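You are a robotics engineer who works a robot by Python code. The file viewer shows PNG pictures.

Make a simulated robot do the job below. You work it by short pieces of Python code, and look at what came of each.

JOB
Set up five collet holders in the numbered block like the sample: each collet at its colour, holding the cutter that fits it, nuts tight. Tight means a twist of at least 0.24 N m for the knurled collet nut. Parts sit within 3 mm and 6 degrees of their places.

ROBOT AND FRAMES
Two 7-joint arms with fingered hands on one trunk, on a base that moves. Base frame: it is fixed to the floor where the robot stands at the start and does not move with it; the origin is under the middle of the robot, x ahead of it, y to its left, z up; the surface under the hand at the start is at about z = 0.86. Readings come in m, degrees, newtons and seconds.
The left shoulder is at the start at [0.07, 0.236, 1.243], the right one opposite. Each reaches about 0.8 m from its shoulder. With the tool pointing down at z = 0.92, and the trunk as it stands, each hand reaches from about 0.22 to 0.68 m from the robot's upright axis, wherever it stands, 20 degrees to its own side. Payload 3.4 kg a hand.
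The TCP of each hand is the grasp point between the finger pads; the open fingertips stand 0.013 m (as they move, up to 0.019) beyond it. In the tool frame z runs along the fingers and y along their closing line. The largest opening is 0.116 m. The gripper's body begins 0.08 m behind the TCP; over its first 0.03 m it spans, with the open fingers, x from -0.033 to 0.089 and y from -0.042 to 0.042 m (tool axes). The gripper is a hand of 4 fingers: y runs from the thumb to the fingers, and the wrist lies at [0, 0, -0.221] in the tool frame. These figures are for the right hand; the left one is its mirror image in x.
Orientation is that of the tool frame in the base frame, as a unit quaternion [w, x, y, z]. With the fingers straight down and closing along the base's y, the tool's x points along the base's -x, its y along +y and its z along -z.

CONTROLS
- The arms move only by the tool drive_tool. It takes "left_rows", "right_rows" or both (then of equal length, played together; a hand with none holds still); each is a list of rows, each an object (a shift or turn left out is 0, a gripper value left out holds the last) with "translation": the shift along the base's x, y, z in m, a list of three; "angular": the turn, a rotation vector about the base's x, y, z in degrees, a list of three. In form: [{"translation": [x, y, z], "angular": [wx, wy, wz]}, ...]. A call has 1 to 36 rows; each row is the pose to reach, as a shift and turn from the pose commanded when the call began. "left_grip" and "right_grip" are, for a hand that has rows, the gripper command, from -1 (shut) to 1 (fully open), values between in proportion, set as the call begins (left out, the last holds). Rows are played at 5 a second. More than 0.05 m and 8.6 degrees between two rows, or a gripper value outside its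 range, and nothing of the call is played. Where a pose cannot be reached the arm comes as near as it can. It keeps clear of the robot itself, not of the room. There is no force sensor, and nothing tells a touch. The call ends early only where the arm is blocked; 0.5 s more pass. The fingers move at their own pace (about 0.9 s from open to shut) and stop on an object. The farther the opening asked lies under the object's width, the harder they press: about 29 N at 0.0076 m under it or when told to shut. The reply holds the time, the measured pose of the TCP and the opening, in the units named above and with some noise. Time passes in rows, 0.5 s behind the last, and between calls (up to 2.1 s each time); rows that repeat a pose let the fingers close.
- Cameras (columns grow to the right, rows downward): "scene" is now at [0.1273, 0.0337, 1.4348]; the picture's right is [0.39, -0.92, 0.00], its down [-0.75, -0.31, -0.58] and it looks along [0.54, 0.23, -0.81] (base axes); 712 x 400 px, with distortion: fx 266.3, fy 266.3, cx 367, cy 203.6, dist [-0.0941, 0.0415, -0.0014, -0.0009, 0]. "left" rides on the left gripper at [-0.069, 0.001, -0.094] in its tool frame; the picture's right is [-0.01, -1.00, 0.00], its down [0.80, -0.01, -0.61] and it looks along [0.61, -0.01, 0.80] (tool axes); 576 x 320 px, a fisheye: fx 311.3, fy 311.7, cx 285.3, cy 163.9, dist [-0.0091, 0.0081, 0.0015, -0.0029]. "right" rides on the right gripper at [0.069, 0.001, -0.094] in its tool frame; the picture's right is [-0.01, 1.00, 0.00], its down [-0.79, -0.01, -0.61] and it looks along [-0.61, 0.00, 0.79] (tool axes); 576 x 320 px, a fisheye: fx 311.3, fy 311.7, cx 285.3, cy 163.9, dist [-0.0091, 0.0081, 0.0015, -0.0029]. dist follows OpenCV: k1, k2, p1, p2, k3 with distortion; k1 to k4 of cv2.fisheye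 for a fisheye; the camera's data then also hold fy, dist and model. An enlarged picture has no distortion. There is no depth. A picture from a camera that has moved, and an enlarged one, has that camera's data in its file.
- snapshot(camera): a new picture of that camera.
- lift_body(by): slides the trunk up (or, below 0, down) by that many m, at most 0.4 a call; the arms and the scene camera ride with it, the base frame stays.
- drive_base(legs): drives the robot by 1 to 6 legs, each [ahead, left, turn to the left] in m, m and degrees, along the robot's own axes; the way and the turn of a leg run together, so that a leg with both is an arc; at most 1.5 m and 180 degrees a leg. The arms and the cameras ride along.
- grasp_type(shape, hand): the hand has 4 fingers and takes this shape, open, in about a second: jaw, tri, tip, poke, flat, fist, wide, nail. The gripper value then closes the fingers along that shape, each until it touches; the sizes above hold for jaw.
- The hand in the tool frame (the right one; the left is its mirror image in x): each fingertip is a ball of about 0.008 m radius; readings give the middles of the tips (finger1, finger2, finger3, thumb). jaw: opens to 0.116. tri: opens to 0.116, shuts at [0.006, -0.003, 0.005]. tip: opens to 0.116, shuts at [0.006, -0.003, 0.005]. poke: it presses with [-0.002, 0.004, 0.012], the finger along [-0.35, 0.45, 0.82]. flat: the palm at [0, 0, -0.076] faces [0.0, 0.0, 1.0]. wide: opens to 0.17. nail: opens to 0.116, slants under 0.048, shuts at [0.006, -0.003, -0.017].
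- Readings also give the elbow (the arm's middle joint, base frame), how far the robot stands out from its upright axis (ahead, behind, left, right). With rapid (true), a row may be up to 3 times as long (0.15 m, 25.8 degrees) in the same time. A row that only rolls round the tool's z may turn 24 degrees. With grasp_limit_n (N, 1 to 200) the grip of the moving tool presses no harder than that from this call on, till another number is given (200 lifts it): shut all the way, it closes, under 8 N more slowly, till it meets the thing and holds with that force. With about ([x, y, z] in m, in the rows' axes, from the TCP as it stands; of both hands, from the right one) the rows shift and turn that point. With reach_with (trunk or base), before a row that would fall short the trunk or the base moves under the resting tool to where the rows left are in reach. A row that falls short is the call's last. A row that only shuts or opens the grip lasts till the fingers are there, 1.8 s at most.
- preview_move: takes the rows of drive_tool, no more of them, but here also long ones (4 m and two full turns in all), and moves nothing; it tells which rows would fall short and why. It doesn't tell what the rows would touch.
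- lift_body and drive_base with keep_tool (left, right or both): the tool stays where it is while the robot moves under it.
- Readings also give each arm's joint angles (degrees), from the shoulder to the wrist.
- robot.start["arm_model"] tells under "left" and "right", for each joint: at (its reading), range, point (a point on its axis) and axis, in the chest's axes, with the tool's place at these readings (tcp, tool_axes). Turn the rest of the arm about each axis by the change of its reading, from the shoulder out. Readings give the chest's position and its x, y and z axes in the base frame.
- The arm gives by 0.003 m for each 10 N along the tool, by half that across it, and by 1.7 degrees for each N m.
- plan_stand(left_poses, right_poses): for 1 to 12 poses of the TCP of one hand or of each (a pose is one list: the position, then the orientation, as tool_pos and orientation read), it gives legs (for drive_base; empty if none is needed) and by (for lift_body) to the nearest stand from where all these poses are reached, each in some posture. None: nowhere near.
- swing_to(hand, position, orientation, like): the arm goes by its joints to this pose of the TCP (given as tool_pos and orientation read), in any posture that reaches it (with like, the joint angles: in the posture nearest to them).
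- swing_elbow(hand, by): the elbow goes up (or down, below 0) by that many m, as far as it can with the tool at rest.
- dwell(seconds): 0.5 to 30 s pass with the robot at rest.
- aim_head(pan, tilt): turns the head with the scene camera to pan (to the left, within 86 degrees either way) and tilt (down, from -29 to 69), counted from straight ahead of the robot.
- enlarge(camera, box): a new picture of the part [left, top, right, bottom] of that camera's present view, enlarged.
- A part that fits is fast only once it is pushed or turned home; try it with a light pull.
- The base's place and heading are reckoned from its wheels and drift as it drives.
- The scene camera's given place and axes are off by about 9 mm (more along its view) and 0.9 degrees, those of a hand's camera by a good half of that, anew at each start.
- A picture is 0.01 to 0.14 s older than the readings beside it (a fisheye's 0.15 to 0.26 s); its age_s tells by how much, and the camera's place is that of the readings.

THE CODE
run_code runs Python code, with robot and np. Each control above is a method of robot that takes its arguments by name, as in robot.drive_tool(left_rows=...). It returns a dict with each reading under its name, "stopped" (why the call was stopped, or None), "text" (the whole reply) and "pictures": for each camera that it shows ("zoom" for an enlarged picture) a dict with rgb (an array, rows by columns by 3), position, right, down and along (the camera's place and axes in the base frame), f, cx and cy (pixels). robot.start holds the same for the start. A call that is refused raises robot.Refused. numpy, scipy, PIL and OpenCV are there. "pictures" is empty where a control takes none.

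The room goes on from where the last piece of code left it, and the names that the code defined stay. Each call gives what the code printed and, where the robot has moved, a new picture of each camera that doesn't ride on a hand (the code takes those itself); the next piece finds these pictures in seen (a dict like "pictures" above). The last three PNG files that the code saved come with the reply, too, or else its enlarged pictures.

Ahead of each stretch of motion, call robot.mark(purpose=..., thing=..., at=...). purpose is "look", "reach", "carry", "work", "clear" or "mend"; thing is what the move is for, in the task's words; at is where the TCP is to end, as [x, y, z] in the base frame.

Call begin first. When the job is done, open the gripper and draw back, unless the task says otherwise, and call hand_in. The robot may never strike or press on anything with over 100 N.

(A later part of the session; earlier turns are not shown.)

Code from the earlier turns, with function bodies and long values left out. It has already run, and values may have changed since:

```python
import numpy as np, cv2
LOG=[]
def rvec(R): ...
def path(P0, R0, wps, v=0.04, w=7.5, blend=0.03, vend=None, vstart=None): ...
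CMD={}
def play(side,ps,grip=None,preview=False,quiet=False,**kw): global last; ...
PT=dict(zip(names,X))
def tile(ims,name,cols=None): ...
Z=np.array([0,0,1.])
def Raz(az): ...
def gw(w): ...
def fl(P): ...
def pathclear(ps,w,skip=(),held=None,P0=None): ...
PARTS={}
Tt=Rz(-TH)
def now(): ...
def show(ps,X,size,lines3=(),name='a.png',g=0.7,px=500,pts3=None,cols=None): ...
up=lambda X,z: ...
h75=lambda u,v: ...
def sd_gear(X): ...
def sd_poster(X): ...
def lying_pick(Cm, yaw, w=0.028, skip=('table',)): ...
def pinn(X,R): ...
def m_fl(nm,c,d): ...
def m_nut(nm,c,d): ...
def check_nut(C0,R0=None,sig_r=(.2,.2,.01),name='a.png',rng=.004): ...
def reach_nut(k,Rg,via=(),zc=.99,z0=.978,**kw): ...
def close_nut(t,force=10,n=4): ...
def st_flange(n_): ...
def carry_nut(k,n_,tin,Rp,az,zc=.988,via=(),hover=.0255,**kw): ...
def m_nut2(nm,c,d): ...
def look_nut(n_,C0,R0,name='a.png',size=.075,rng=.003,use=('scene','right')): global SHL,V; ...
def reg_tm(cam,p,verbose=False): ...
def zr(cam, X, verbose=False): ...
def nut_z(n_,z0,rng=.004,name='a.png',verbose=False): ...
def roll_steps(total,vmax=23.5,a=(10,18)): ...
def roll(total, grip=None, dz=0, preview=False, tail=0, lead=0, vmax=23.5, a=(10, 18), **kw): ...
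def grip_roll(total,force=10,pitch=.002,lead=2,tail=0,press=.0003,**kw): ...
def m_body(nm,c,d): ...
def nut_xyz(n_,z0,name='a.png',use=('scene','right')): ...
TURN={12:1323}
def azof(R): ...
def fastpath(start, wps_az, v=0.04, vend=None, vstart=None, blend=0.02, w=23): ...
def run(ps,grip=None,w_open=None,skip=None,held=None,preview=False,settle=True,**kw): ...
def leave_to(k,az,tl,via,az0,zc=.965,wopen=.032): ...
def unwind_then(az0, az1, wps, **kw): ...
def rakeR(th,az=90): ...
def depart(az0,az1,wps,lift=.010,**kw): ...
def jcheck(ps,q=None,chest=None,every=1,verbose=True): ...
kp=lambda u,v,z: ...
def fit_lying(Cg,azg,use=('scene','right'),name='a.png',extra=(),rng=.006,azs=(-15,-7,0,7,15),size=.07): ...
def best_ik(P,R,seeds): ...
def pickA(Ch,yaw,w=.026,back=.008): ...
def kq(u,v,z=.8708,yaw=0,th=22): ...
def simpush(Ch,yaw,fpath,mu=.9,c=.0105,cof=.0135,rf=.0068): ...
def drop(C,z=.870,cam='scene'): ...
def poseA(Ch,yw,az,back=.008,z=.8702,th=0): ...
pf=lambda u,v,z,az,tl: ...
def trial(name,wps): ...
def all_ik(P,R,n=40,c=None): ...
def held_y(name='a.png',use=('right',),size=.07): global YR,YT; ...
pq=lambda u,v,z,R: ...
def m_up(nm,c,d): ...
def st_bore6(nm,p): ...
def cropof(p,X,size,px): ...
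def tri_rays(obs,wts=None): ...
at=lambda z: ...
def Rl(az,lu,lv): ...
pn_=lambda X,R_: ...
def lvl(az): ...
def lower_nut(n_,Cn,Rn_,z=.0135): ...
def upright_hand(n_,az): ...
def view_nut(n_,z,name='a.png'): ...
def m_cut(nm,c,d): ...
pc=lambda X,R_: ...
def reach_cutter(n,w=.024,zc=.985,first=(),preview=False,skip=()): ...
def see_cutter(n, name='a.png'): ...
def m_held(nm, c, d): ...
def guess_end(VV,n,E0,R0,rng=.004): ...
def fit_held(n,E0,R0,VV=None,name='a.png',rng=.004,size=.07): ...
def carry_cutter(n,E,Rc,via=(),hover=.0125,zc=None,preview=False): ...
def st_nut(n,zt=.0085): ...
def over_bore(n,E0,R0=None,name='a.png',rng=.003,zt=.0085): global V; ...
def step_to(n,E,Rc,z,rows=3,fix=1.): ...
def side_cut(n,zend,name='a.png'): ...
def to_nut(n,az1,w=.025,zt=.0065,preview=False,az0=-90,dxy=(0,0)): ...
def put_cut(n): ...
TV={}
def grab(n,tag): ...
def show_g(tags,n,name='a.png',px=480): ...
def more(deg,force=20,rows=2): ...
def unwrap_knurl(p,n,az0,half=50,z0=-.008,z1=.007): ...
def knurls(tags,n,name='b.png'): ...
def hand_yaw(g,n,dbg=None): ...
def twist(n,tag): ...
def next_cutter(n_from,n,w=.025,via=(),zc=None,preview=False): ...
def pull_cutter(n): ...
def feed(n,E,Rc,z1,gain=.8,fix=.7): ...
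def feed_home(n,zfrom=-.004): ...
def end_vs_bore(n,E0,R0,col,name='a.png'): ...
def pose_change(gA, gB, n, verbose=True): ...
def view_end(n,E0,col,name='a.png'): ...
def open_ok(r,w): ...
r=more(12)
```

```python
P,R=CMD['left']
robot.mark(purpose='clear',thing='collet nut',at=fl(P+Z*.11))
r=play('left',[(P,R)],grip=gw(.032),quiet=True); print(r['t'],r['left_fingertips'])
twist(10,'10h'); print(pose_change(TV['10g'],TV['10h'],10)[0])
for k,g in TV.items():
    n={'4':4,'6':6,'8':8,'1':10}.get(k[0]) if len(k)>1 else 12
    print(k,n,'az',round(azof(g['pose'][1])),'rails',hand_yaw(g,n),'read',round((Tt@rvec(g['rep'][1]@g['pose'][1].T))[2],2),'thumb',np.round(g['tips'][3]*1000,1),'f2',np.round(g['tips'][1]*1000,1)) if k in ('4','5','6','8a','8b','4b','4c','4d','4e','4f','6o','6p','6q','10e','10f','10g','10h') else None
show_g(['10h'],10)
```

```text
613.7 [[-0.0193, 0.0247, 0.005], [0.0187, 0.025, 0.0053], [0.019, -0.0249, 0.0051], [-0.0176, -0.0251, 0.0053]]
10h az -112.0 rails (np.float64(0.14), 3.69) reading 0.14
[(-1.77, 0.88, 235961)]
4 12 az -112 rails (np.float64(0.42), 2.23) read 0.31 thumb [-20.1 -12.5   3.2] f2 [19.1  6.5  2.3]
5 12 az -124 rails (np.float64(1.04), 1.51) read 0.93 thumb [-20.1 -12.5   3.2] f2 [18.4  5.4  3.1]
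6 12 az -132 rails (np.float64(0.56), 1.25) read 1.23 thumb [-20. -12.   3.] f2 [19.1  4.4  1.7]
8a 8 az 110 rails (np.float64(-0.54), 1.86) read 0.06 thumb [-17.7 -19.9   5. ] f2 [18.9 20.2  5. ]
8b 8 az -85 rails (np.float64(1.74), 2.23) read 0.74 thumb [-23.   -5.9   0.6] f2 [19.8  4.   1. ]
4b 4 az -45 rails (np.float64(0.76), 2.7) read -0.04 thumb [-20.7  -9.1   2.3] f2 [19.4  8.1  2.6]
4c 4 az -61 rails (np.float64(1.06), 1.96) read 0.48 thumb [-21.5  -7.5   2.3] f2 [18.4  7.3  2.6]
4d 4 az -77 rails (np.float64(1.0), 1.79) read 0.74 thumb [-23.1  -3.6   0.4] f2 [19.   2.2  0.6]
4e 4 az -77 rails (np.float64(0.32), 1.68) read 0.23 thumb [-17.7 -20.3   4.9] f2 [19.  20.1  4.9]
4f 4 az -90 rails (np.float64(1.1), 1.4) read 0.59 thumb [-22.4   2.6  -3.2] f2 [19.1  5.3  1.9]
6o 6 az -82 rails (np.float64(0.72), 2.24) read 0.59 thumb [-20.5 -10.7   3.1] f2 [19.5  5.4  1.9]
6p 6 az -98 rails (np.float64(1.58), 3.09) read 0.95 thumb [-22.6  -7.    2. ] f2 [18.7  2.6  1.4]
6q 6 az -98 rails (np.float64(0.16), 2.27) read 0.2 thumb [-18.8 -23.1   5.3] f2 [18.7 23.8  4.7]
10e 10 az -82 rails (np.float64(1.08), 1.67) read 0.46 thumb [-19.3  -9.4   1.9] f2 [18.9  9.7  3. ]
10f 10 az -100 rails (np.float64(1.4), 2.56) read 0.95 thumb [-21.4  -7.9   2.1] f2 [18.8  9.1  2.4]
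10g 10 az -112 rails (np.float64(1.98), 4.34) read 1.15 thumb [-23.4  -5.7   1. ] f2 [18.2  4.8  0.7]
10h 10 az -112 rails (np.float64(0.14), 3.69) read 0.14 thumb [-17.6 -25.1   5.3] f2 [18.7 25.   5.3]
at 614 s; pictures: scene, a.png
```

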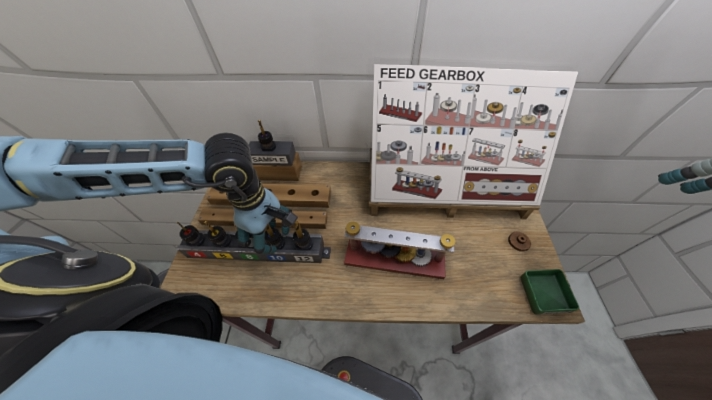

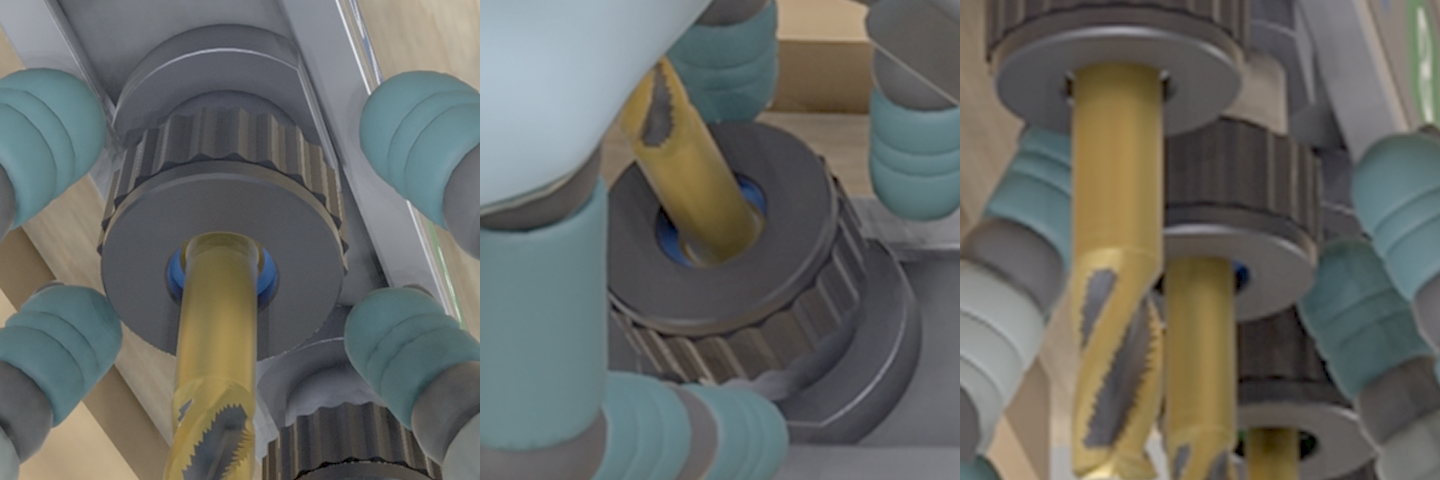

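```python
for a,b,n in (('4d','4e',4),('4f','4e',4),('4c','4e',4)):
    try: print(a,b,pose_change(TV[a],TV[b],n)[0])
    except Exception as e: print(e)
for e in LOG:
    r=e[0]
    if 470<r['t']<521 or r['t']>574: print(r['t'],r['left_joint angles'],np.round(np.array(r['left_fingertips'])*1000,1).tolist()[3])
knurls(['4a','4b','4c','4d','4e','4f'],4); show_g(['4c','4d','4f'],4)
```

```text
4d 4e [(-0.72, 0.87, 202020)]
4f 4e [(-0.8, 0.96, 164181)]
4c 4e [(-0.92, 0.9, 157011)]
472.3 [57.9, 75.7, -56.7, 120.4, -95.8, 95.1, -116.1] [-18.2, -10.9, 4.5]
474.6 [55.2, 115.4, -66.1, 136.3, -84.5, 75.0, -135.3] [-18.2, -10.9, 4.5]
476.6 [53.7, 114.9, -68.5, 136.1, -87.0, 71.4, -135.0] [-18.2, -10.9, 4.5]
478.1 [51.5, 113.2, -71.0, 135.2, -90.4, 68.0, -134.0] [-18.2, -10.9, 4.5]
481.6 [52.7, 108.7, -74.6, 137.2, -97.6, 67.9, 73.3] [-17.7, -19.9, 5.0]
485.4 [50.0, 108.8, -73.5, 136.6, -98.1, 65.8, -121.2] [-23.0, -5.9, 0.6]
489.3 [46.0, 85.7, -63.8, 117.5, -101.2, 75.4, -125.7] [-17.6, -19.7, 4.9]
490.4 [46.0, 85.3, -63.7, 117.2, -101.4, 75.5, -125.6] [-17.8, -11.5, 4.3]
492.0 [46.0, 85.5, -63.7, 117.3, -101.3, 75.5, -125.7] [-17.5, -8.2, 4.1]
493.3 [47.2, 86.5, -62.3, 118.4, -99.6, 77.4, -125.9] [-17.5, -8.2, 4.1]
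495.4 [53.7, 89.0, -54.5, 121.2, -91.1, 89.2, -126.1] [-17.5, -8.2, 4.1]
498.3 [59.0, 128.7, -77.0, 123.0, -79.5, 70.4, -163.7] [-17.5, -8.2, 4.1]
499.3 [58.3, 128.3, -77.7, 123.9, -81.5, 68.9, -162.0] [-17.5, -8.2, 4.1]
500.7 [57.7, 127.5, -79.1, 123.9, -82.7, 67.1, -161.3] [-17.5, -8.2, 4.1]
502.3 [56.4, 125.5, -82.0, 123.1, -84.9, 63.5, -160.3] [-17.5, -8.2, 4.1]
505.9 [52.5, 123.4, -82.3, 124.4, -86.6, 58.8, 53.4] [-17.8, -20.6, 5.1]
509.2 [54.0, 123.2, -83.7, 124.5, -87.6, 58.8, -91.5] [-20.3, -9.6, 3.1]
510.2 [55.1, 123.2, -84.4, 124.4, -87.9, 59.3, -111.7] [-20.7, -9.1, 2.3]
511.1 [54.7, 123.4, -84.1, 124.6, -87.9, 58.8, -127.1] [-21.5, -7.5, 2.3]
512.2 [54.2, 123.4, -83.8, 124.4, -87.5, 58.6, -143.2] [-23.1, -3.6, 0.4]
514.1 [54.2, 123.4, -83.8, 124.6, -87.5, 58.9, -143.4] [-17.7, -20.3, 4.9]
516.5 [55.5, 123.0, -84.4, 124.2, -87.7, 59.9, -156.2] [-22.4, 2.6, -3.2]
520.2 [49.2, 106.1, -76.8, 102.4, -84.4, 61.7, -162.0] [-18.8, -19.5, 4.2]
574.9 [52.9, 118.3, -79.4, 132.3, -92.8, 61.4, -103.8] [-19.9, -12.6, 3.9]
576.5 [53.8, 117.9, -80.6, 131.8, -93.2, 61.4, -133.6] [-20.5, -10.7, 3.1]
577.6 [52.7, 117.9, -80.0, 131.8, -93.5, 61.0, -148.9] [-22.6, -7.0, 2.0]
579.1 [52.8, 117.9, -79.8, 131.8, -92.9, 61.2, -149.8] [-18.8, -23.1, 5.3]
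582.0 [45.5, 95.6, -67.0, 115.4, -96.0, 68.6, -136.4] [-18.8, -21.0, 4.0]
583.7 [45.5, 95.3, -66.8, 115.3, -96.1, 68.9, -136.3] [-19.3, -11.8, 4.8]
586.3 [52.0, 100.6, -56.5, 119.2, -86.5, 82.8, -137.9] [-19.3, -11.8, 4.8]
588.4 [56.7, 102.7, -63.3, 139.8, -89.5, 80.7, -119.6] [-19.3, -11.8, 4.8]
589.3 [56.2, 103.6, -64.1, 140.1, -90.4, 78.8, -120.0] [-19.3, -11.8, 4.8]
591.1 [54.6, 103.1, -65.7, 140.1, -93.3, 76.6, -119.3] [-19.3, -11.8, 4.8]
592.7 [52.0, 101.9, -68.0, 139.2, -97.0, 73.4, -118.5] [-18.9, -11.2, 4.1]
594.6 [49.1, 95.7, -68.0, 138.8, -102.4, 74.6, -69.7] [-19.1, -22.7, 5.1]
597.7 [45.4, 96.0, -64.6, 138.3, -101.8, 73.8, -155.0] [-19.7, -13.2, 3.2]
600.5 [43.8, 95.8, -63.0, 138.7, -102.4, 74.1, -69.5] [-19.0, -22.9, 3.7]
604.0 [43.5, 96.5, -62.5, 138.6, -101.4, 73.4, -155.1] [-20.4, -12.1, 4.1]
606.9 [42.1, 95.9, -61.0, 138.6, -101.6, 74.3, -74.6] [-19.3, -23.2, 3.6]
609.2 [42.0, 96.0, -60.9, 138.7, -101.7, 74.1, -77.4] [-19.5, -10.0, 1.7]
610.5 [40.9, 96.4, -60.1, 138.5, -101.3, 73.4, -104.7] [-19.3, -9.4, 1.9]
611.4 [40.2, 96.5, -59.4, 138.6, -101.5, 73.2, -122.1] [-21.4, -7.9, 2.1]
612.4 [39.7, 96.5, -59.0, 138.7, -101.8, 73.2, -133.8] [-23.4, -5.7, 1.0]
613.7 [39.8, 96.4, -58.9, 138.8, -101.4, 73.4, -134.8] [-17.6, -25.1, 5.3]
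at 614 s; pictures: b.png, a.png
```

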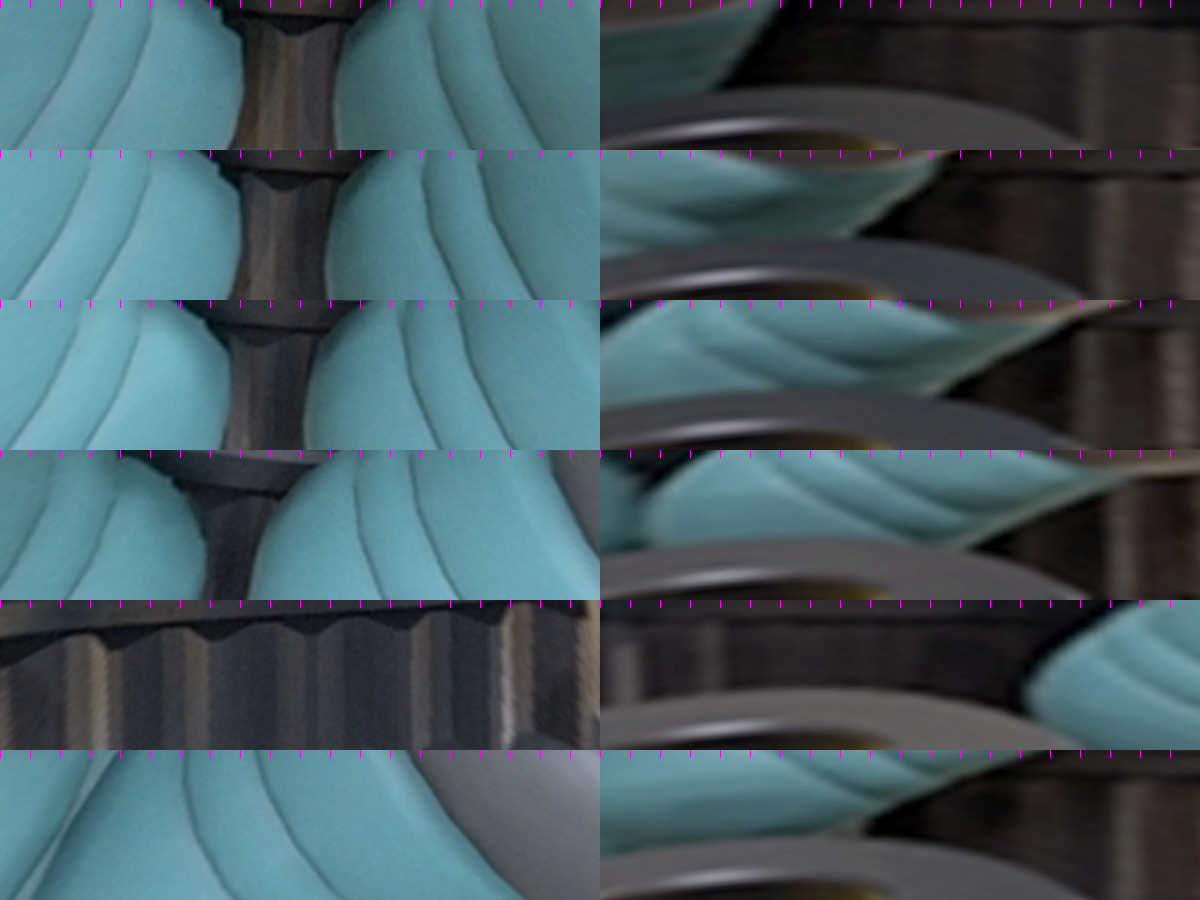

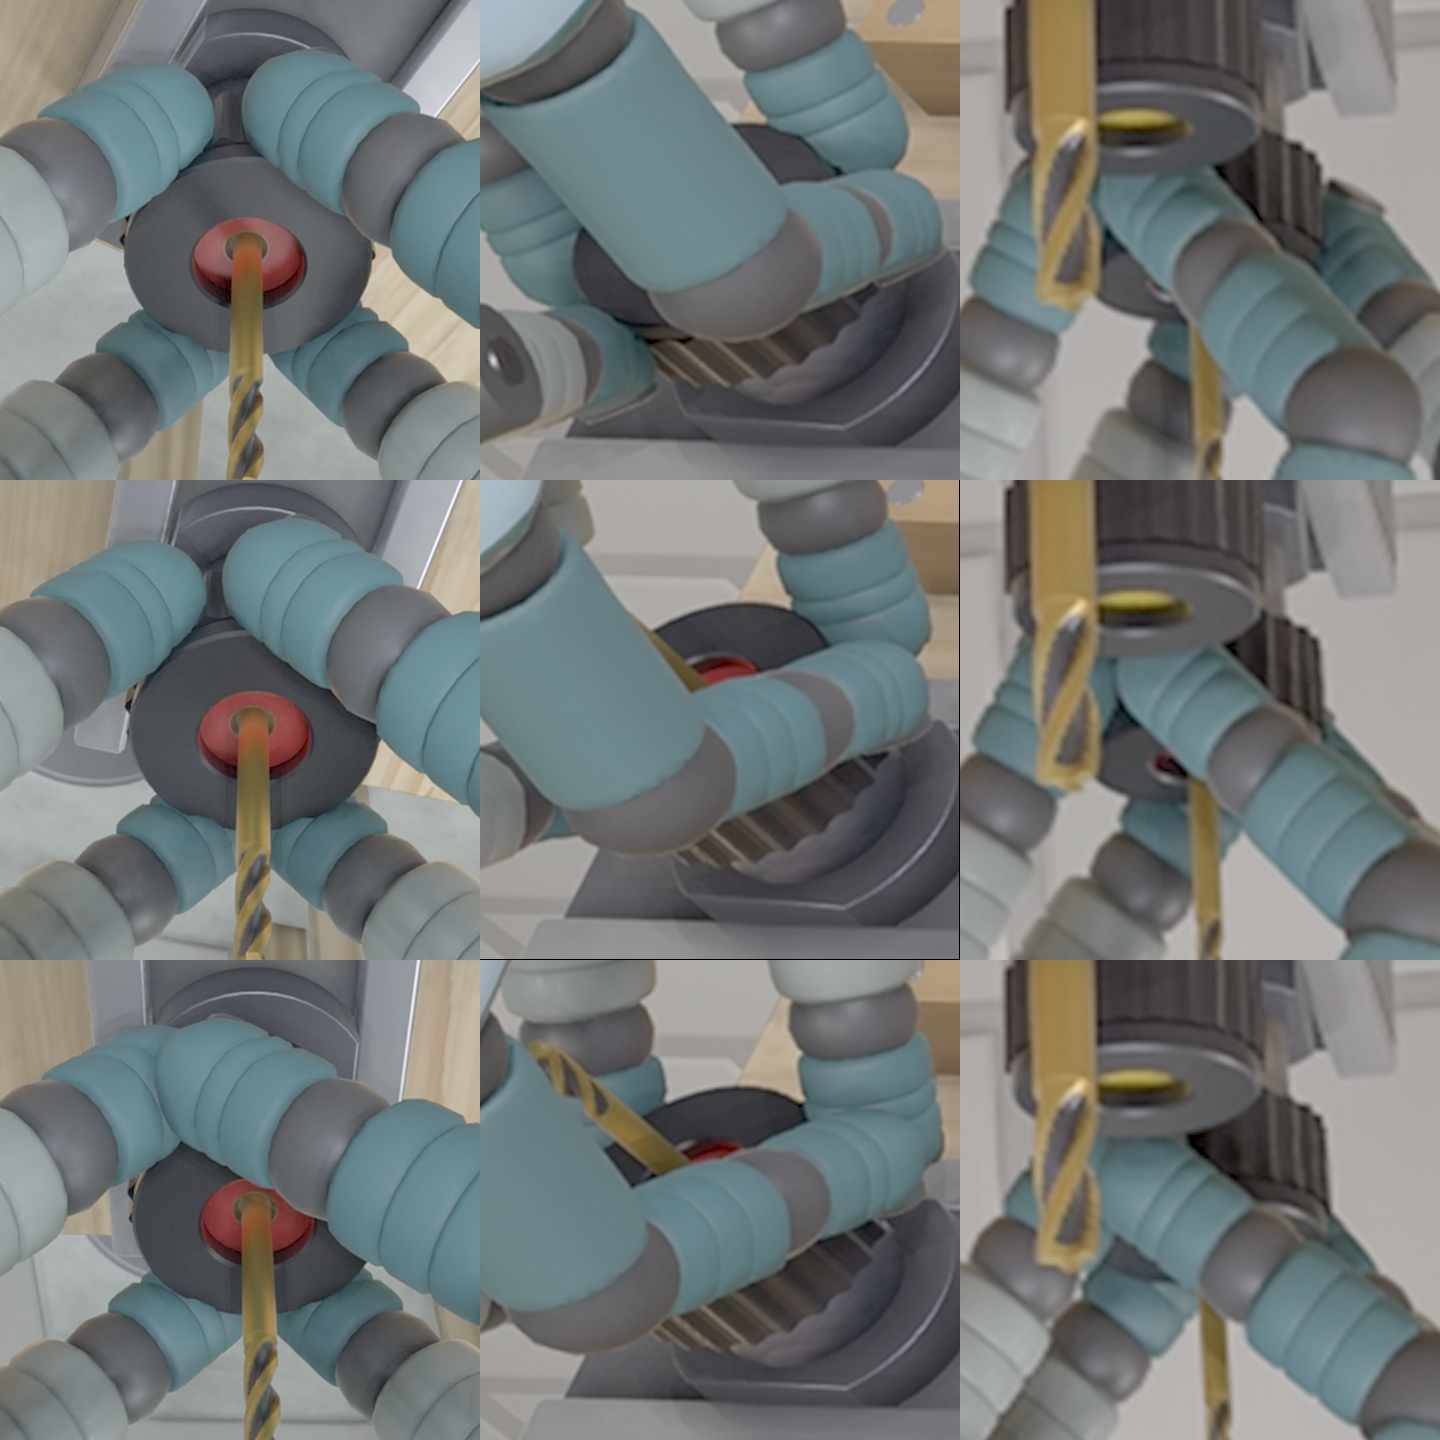

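```python
for k,n in (('4e',4),('4a',4),('6j',6),('6q',6),('10b',10),('10h',10),('8b',8),('0',12)):
    g=TV[k]; print(k,'az',round(azof(g['pose'][1])),'cmd-hh',np.round(Tt@(g['pose'][0]-PT['hh%d'%n])*1000,1))
ims=[]
for k,n in (('4e',4),('6j',6),('6q',6),('10b',10),('10h',10),('0',12)):
    X=PT['hh%d'%n]+Z*.002
    ims+=show([TV[k]['z']],X,.06,[],None,px=560)
tile(ims,'a.png',3)
```

```text
4e az -77 cmd-hh [-0.2 -0.3  5.7]
4a az -25 cmd-hh [-0.2 -0.3  5.9]
6j az -47 cmd-hh [-0.5  0.7  5.8]
6q az -98 cmd-hh [-0.5  0.7  5.3]
10b az -47 cmd-hh [0.8 0.7 6.6]
10h az -112 cmd-hh [0.8 0.7 6. ]
8b az -85 cmd-hh [-0.3 -0.   5.7]
0 az 70 cmd-hh [0.  0.  6.5]
at 614 s; pictures: a.png
```

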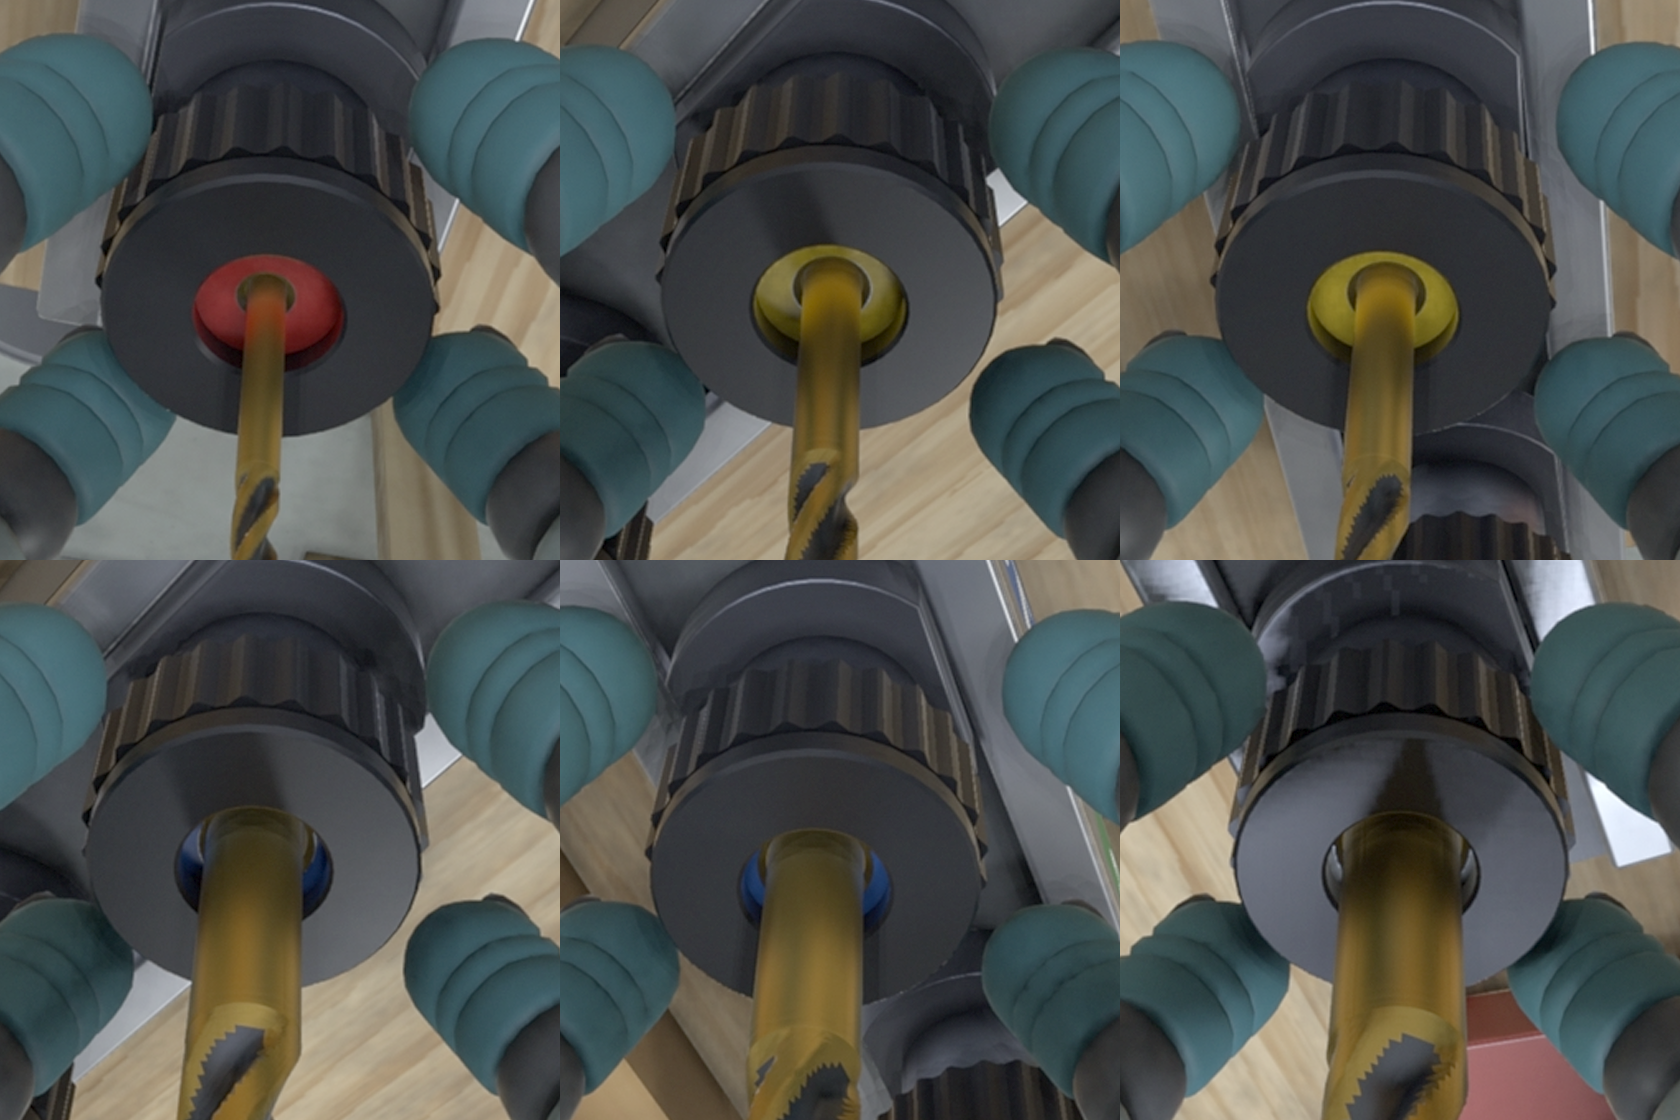

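```python
def rd(k): g=TV[k]; return round((Tt@rvec(g['rep'][1]@g['pose'][1].T))[2],2)
for a,b,n in (('1','2',12),('2','3',12),('3','4',12),('4','5',12),('5','6',12),('4','6',12),('3','6',12),('4a','4b',4),('4b','4c',4),('4c','4d',4),('6n','6o',6),('6o','6p',6),('10d','10e',10),('10e','10f',10),('10f','10g',10)):
    try: print(a,b,'az',round(azof(TV[a]['pose'][1])),round(azof(TV[b]['pose'][1])),'pic',pose_change(TV[a],TV[b],n)[0],'read',rd(a),rd(b))
    except Exception as e: print(a,b,'ERR',str(e)[:60])
for e in LOG:
    r=e[0]
    if 440<r['t']<472: print(r['t'],r['left_joint angles'],np.round(np.array(r['left_fingertips'])*1000,1).tolist()[3], {k:v for k,v in e[1].items() if 'rows' not in k} if len(e)>1 and isinstance(e[1],dict) else '')
knurls(['2','3','4','5','6'],12)
```

```text
1 2 az -30 -52 pic [(0.09, 0.94, 219001)] read 0.18 0.05
2 3 az -52 -75 pic [(0.08, 0.93, 190697)] read 0.05 -0.01
3 4 az -75 -112 pic [(0.43, 0.94, 131835)] read -0.01 0.31
4 5 az -112 -124 pic [(0.6, 0.96, 276217)] read 0.31 0.93
5 6 az -124 -132 pic [(0.3, 0.98, 329621)] read 0.93 1.23
4 6 az -112 -132 pic [(0.89, 0.95, 257667)] read 0.31 1.23
3 6 az -75 -132 pic [(1.31, 0.89, 93775)] read -0.01 1.23
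4a 4b az -25 -45 pic [(0.37, 0.91, 135664)] read 0.07 -0.04
4b 4c az -45 -61 pic [(0.53, 0.95, 168380)] read -0.04 0.48
4c 4d az -61 -77 pic [(-0.06, 0.96, 164288)] read 0.48 0.74
6n 6o az -52 -82 pic [(0.41, 0.9, 95319)] read 0.3 0.59
6o 6p az -82 -98 pic [(1.17, 0.94, 156725)] read 0.59 0.95
10d 10e az -55 -82 pic [(0.48, 0.87, 78559)] read 0.32 0.46
10e 10f az -82 -100 pic [(0.74, 0.94, 151072)] read 0.46 0.95
10f 10g az -100 -112 pic [(0.52, 0.94, 201972)] read 0.95 1.15
440.8 [46.6, 102.3, -71.5, 110.3, -90.1, 64.0, -148.5] [-18.9, -11.0, 4.0] 
443.4 [55.8, 108.0, -64.0, 113.8, -83.5, 79.3, -150.4] [-18.9, -11.0, 4.0] 
446.1 [52.2, 88.6, -56.5, 140.8, -94.7, 85.8, -105.9] [-18.9, -11.0, 4.0] 
447.0 [51.5, 88.5, -57.1, 141.3, -96.3, 85.4, -105.3] [-18.9, -11.0, 4.0] 
448.5 [49.8, 88.1, -58.5, 140.9, -98.9, 83.8, -105.1] [-18.9, -11.0, 4.0] 
450.1 [47.3, 87.4, -60.6, 140.0, -102.7, 81.0, -105.0] [-19.4, -10.8, 4.9] 
453.3 [43.6, 78.4, -59.1, 136.4, -106.9, 86.0, 58.2] [-19.2, -21.1, 4.6] 
456.6 [44.4, 78.8, -60.2, 136.5, -106.9, 85.3, -42.1] [-19.4, -13.6, 4.1] 
457.9 [44.7, 78.8, -60.5, 136.3, -106.8, 85.4, -64.8] [-20.1, -12.5, 3.2] 
459.2 [50.7, 79.6, -66.5, 136.6, -106.2, 84.2, -86.9] [-20.1, -12.5, 3.2] 
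460.7 [50.7, 79.8, -66.5, 136.6, -106.1, 83.9, -124.3] [-20.1, -12.5, 3.2] 
462.0 [50.9, 79.4, -66.5, 136.3, -106.1, 84.4, -135.6] [-20.1, -12.5, 3.2] 
463.1 [50.9, 79.4, -66.5, 136.3, -106.0, 84.3, -143.4] [-20.0, -12.0, 3.0] 
467.6 [48.5, 73.8, -63.3, 116.8, -106.0, 82.5, -116.9] [-17.8, -21.4, 3.3] 
469.5 [48.6, 73.6, -63.3, 116.7, -106.1, 82.6, -116.8] [-17.5, -9.6, 4.5]
at 614 s; pictures: b.png
```

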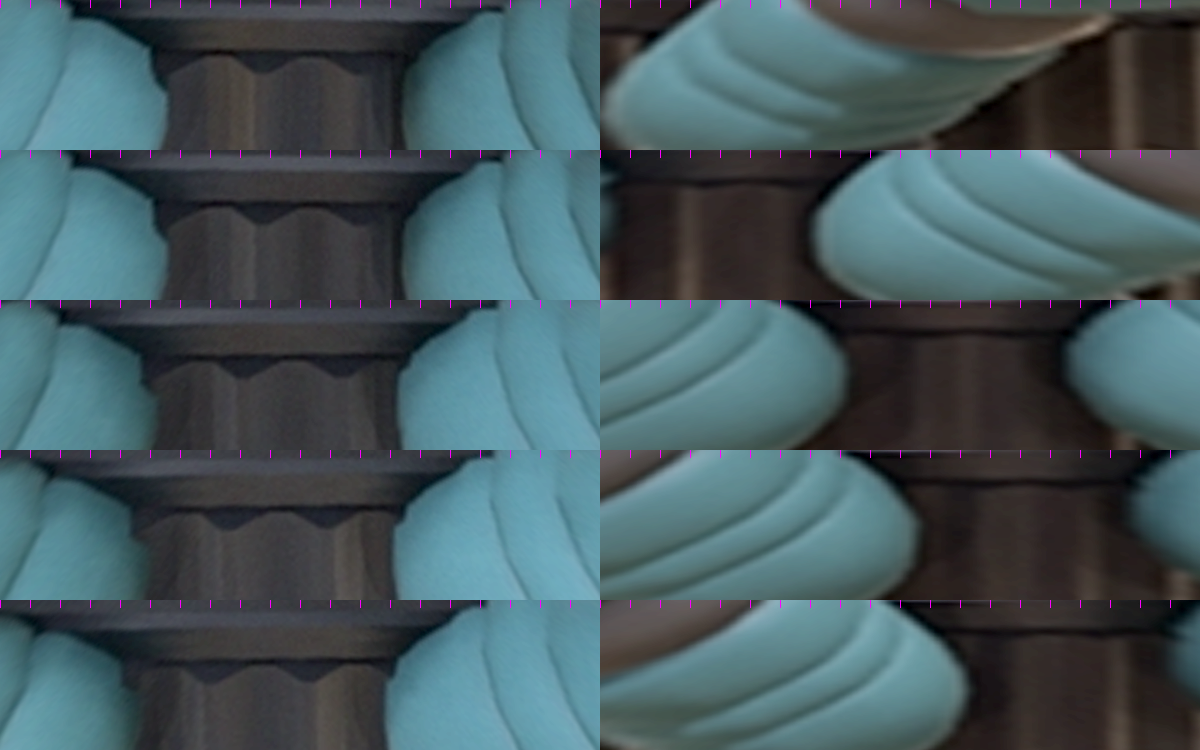

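```python
P,R=now(); P4,R4=TV['4e']['pose']; G=P4+R4@np.array([.0010,.0011,0]); G=up(G,PT['hh4'][2]+.0058)
print(np.round(Tt@(G-PT['hh4'])*1000,1), {n:round(PARTS['c%d'%n][0][0][2],4) for n in (4,6,8,10,12)})
zc=1.02
wps=[(up(P,P[2]+.012),R),(up(P,zc),Raz(-95)),(up(G,zc-.008),Raz(-72)),(up(G,G[2]+.02),Raz(-60)),(G,Raz(-60))]
ps=path(P,R,wps,v=.04,w=7.8,blend=.016,vstart=.006,vend=.004)
c=pathclear(ps,.032,['table','N4','K4','Hhole4','N10','K10','Hhole10'],P0=(P,R)); print(len(ps),c); o=jcheck(ps)
for p,r_ in ps: print(np.round(Tt@p,3),round(azof(r_)))
for az in (-60,-80,-100): print(az,pathclear([(G,Raz(az))]*2,.032,['table','N4','K4','Hhole4','c4'],P0=(G,Raz(az)))[:2])
```

```text
[0.6 0.9 5.8] {4: np.float64(0.9828), 6: np.float64(0.9864), 8: np.float64(0.9913), 10: np.float64(0.995), 12: np.float64(0.9988)}
12 [('N6', 10.0), ('N8', 13.3), ('N12', 15.0), ('c10', 15.0)]
margins [107.  18.  67.   4.  66.  33.  30.] err [0. 0.] q end [  49.  123.  -80.  123.  -85.   57. -128.]
[0.514 0.204 0.956] -111
[0.514 0.204 0.977] -106
[0.514 0.204 1.005] -99
[0.514 0.226 1.019] -92
[0.514 0.265 1.017] -88
[0.514 0.304 1.016] -83
[0.514 0.343 1.014] -78
[0.514 0.382 1.013] -74
[0.514 0.396 0.992] -67
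[0.514 0.396 0.969] -62
[0.514 0.396 0.951] -60
[0.514 0.396 0.943] -60
-60 [('N6', 10.0), ('Hhole6', 16.5)]
-80 [('N6', 20.1), ('block', 20.6)]
-100 [('N6', 20.4), ('block', 20.6)]
at 614 s; pictures: none, as the robot has not moved
```

```python
ps=path(P,R,wps,v=.036,w=7.8,blend=.016,vstart=.006,vend=.004)
c=pathclear(ps,.032,['table','N4','K4','Hhole4','N10','K10','Hhole10'],P0=(P,R)); assert c[0][1]>5
robot.mark(purpose='reach',thing='collet nut',at=fl(G))
r=run(ps); print(r['left_fingertips'])
twist(4,'4g'); show_g(['4g'],4)
```

```text
t 617.0 pin(table) [0.5234 0.3801 0.9379] reported-mine mm [-2.8 -0.7 -1. ] deg [-0.33 -0.33 -0.02] w 0.0317 q [48.3, 124.2, -80.6, 124.5, -85.0, 55.4, -127.7] cz 1.2404
[[-0.0193, 0.0247, 0.005], [0.0187, 0.025, 0.0053], [0.0185, -0.0242, 0.0053], [-0.0185, -0.024, 0.005]]
4g az -60.0 rails (np.float64(-0.26), 2.24) reading -0.02
at 617 s; pictures: scene, a.png
```

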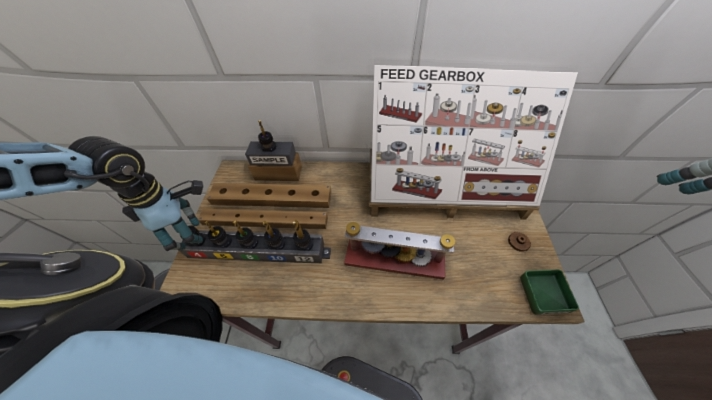

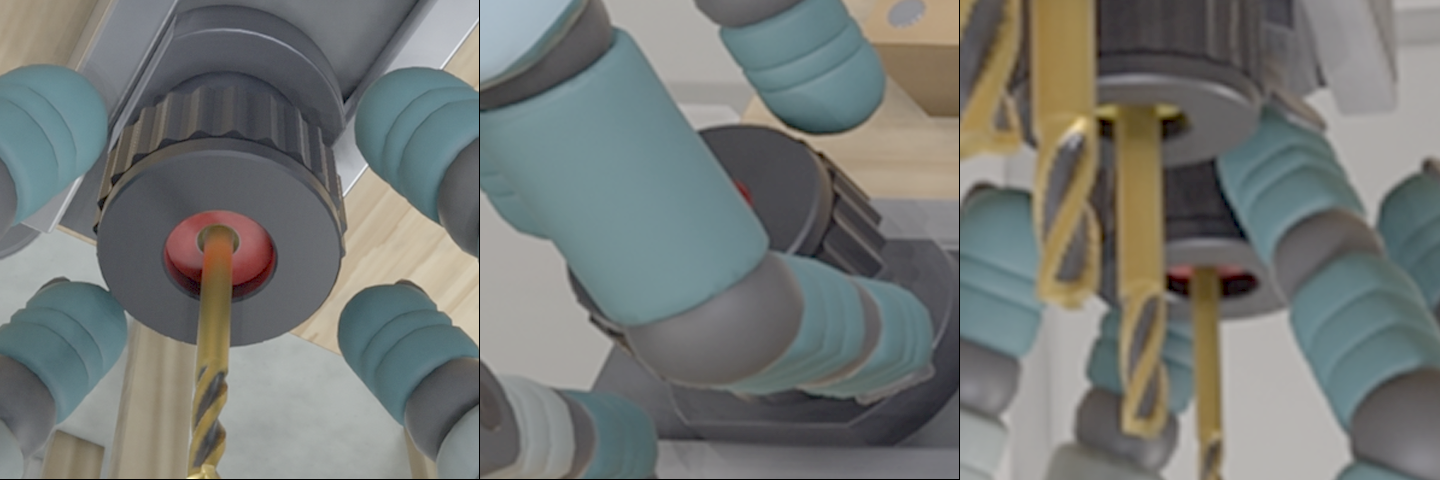

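```python
P,R=CMD['left']; P=P+R@np.array([0,.0007,0]); CMD['left']=(P,R)
robot.mark(purpose='work',thing='collet nut',at=fl(P))
r=grip_roll(2,force=20,pitch=.0015,lead=3,tail=1,press=0,vmax=8,a=(8,8)); print(r['left_fingertips'])
twist(4,'4h')
r=more(18); TURN[4]+=20
twist(4,'4i'); print(pose_change(TV['4g'],TV['4h'],4)[0],pose_change(TV['4h'],TV['4i'],4)[0])
knurls(['4g','4h','4i'],4); show_g(['4h','4i'],4)
```

```text
t 619.3 pin(table) [0.5234 0.3801 0.9379] reported-mine mm [-4.3 -0.2 -1.7] deg [-0.44 -0.23  0.2 ] w 0.0124 q [48.3, 124.1, -80.7, 124.4, -85.0, 55.2, -129.5] cz 1.2405
[[-0.0191, 0.0163, 0.0052], [0.0193, 0.0046, 0.0016], [0.0192, -0.0021, 0.0008], [-0.0203, -0.013, 0.0034]]
4h az -62.0 rails (np.float64(-0.04), 1.48) reading 0.18
t 620.9 pin(table) [0.5179 0.3781 0.9379] reported-mine mm [-3.4  0.5 -2.6] deg [-0.13 -0.01  0.7 ] w 0.0116 q [49.4, 123.7, -81.0, 124.1, -85.2, 56.6, -146.9] cz 1.2396
[[-0.0192, 0.0172, 0.0039], [0.0192, 0.0014, 0.0007], [0.0186, -0.0029, 0.0012], [-0.0215, -0.0111, 0.0027]]
4i az -80.0 rails (np.float64(0.72), 1.4) reading 0.66
[(0.33, 0.9, 205350)] [(0.67, 0.93, 149061)]
at 621 s; pictures: scene, b.png, a.png
```

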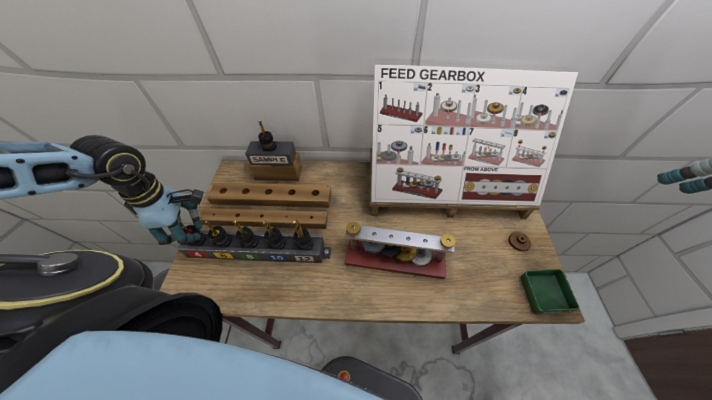

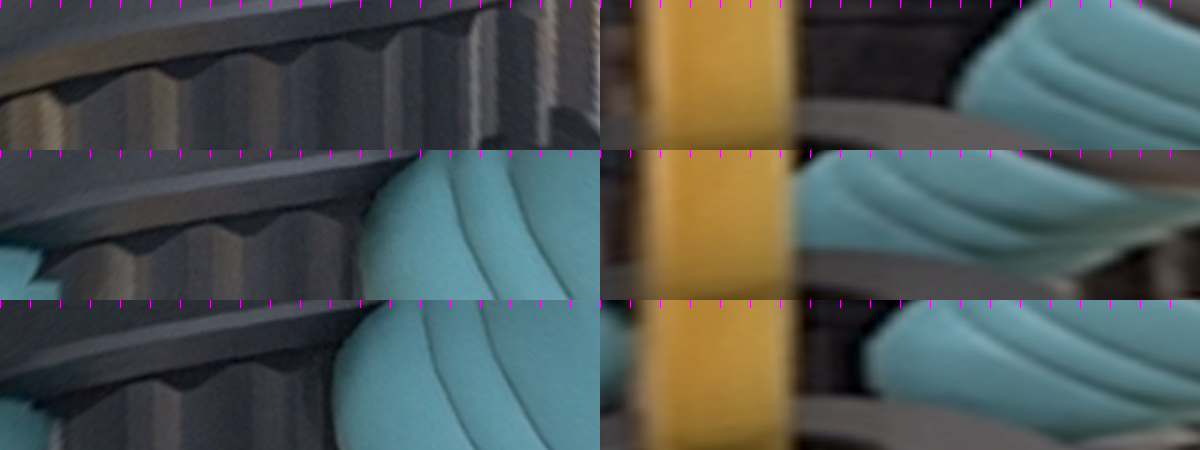

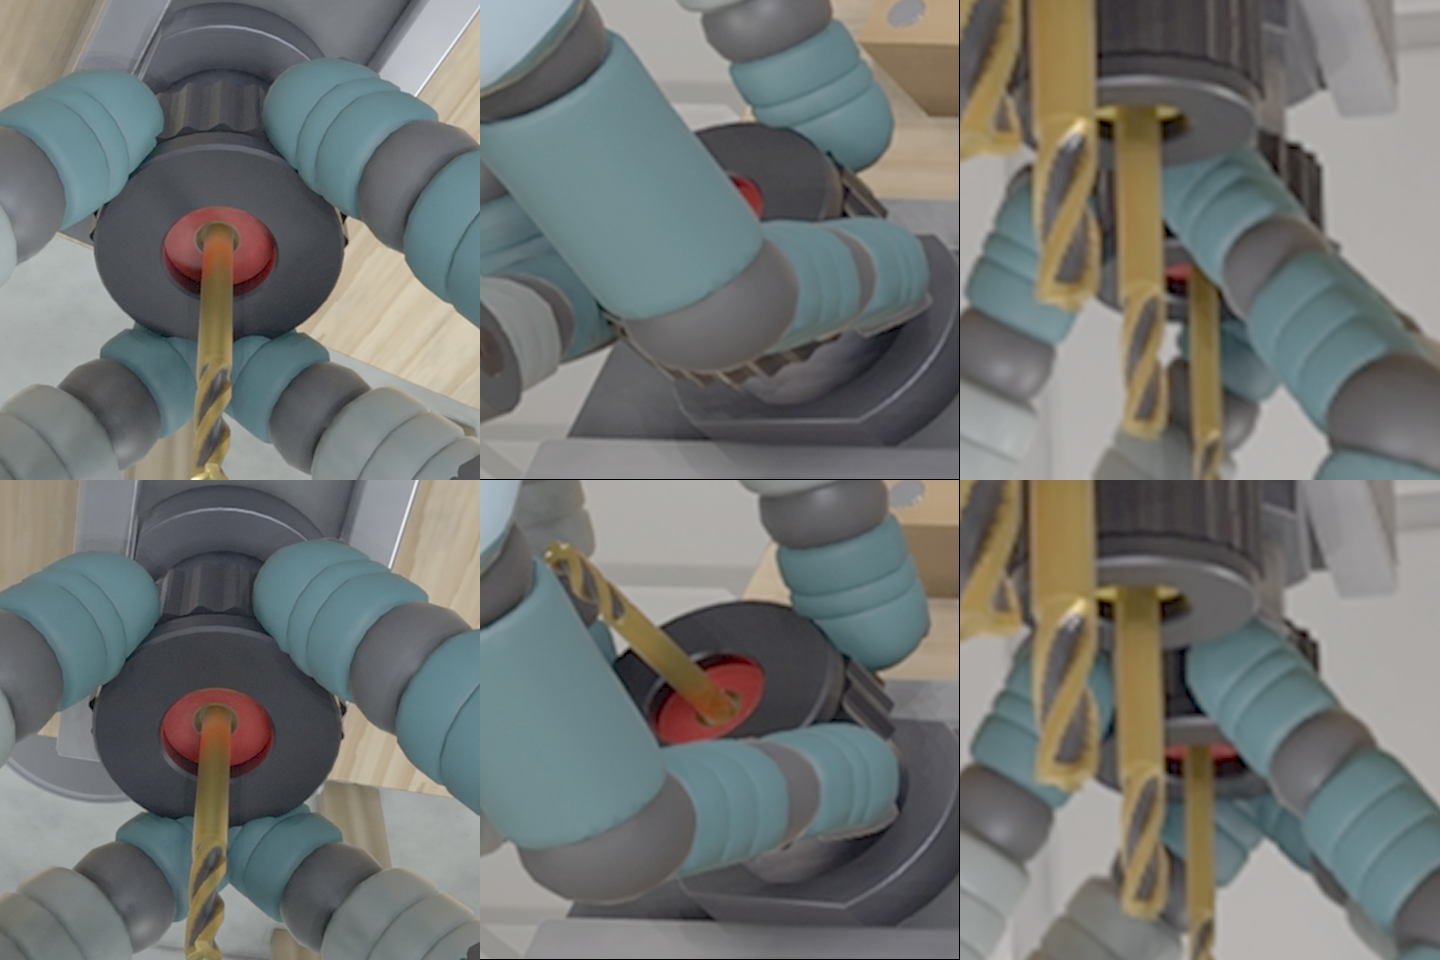

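```python
# my two small centring shifts only changed the bookkeeping of the commanded pose; undo that (no motion)
P,R=CMD['left']; CMD['left']=(P-Tt.T@np.array([.0011,.0005,0])-TV['4g']['pose'][1]@np.array([0,.0007,0]),R)
twist(4,'4i2')
r=more(18); TURN[4]+=18
twist(4,'4j'); print(pose_change(TV['4i2'],TV['4j'],4)[0])
knurls(['4i2','4j'],4); show_g(['4i2','4j'],4)
```

```text
4i2 az -80.0 rails (np.float64(0.82), 1.56) reading 0.66
t 622.3 pin(table) [0.5103 0.3771 0.9378] reported-mine mm [ 0.4  1.3 -2.7] deg [-0.08 -0.22  1.06] w 0.0115 q [49.3, 123.9, -80.9, 124.3, -85.4, 56.4, -164.4] cz 1.239
[[-0.0192, 0.018, 0.0033], [0.0186, -0.0001, -0.0015], [0.0196, -0.006, 0.0038], [-0.0209, -0.0096, 0.0022]]
4j az -98.0 rails (np.float64(1.08), 2.25) reading 1.06
[(0.46, 0.94, 149730)]
at 622 s; pictures: scene, b.png, a.png
```

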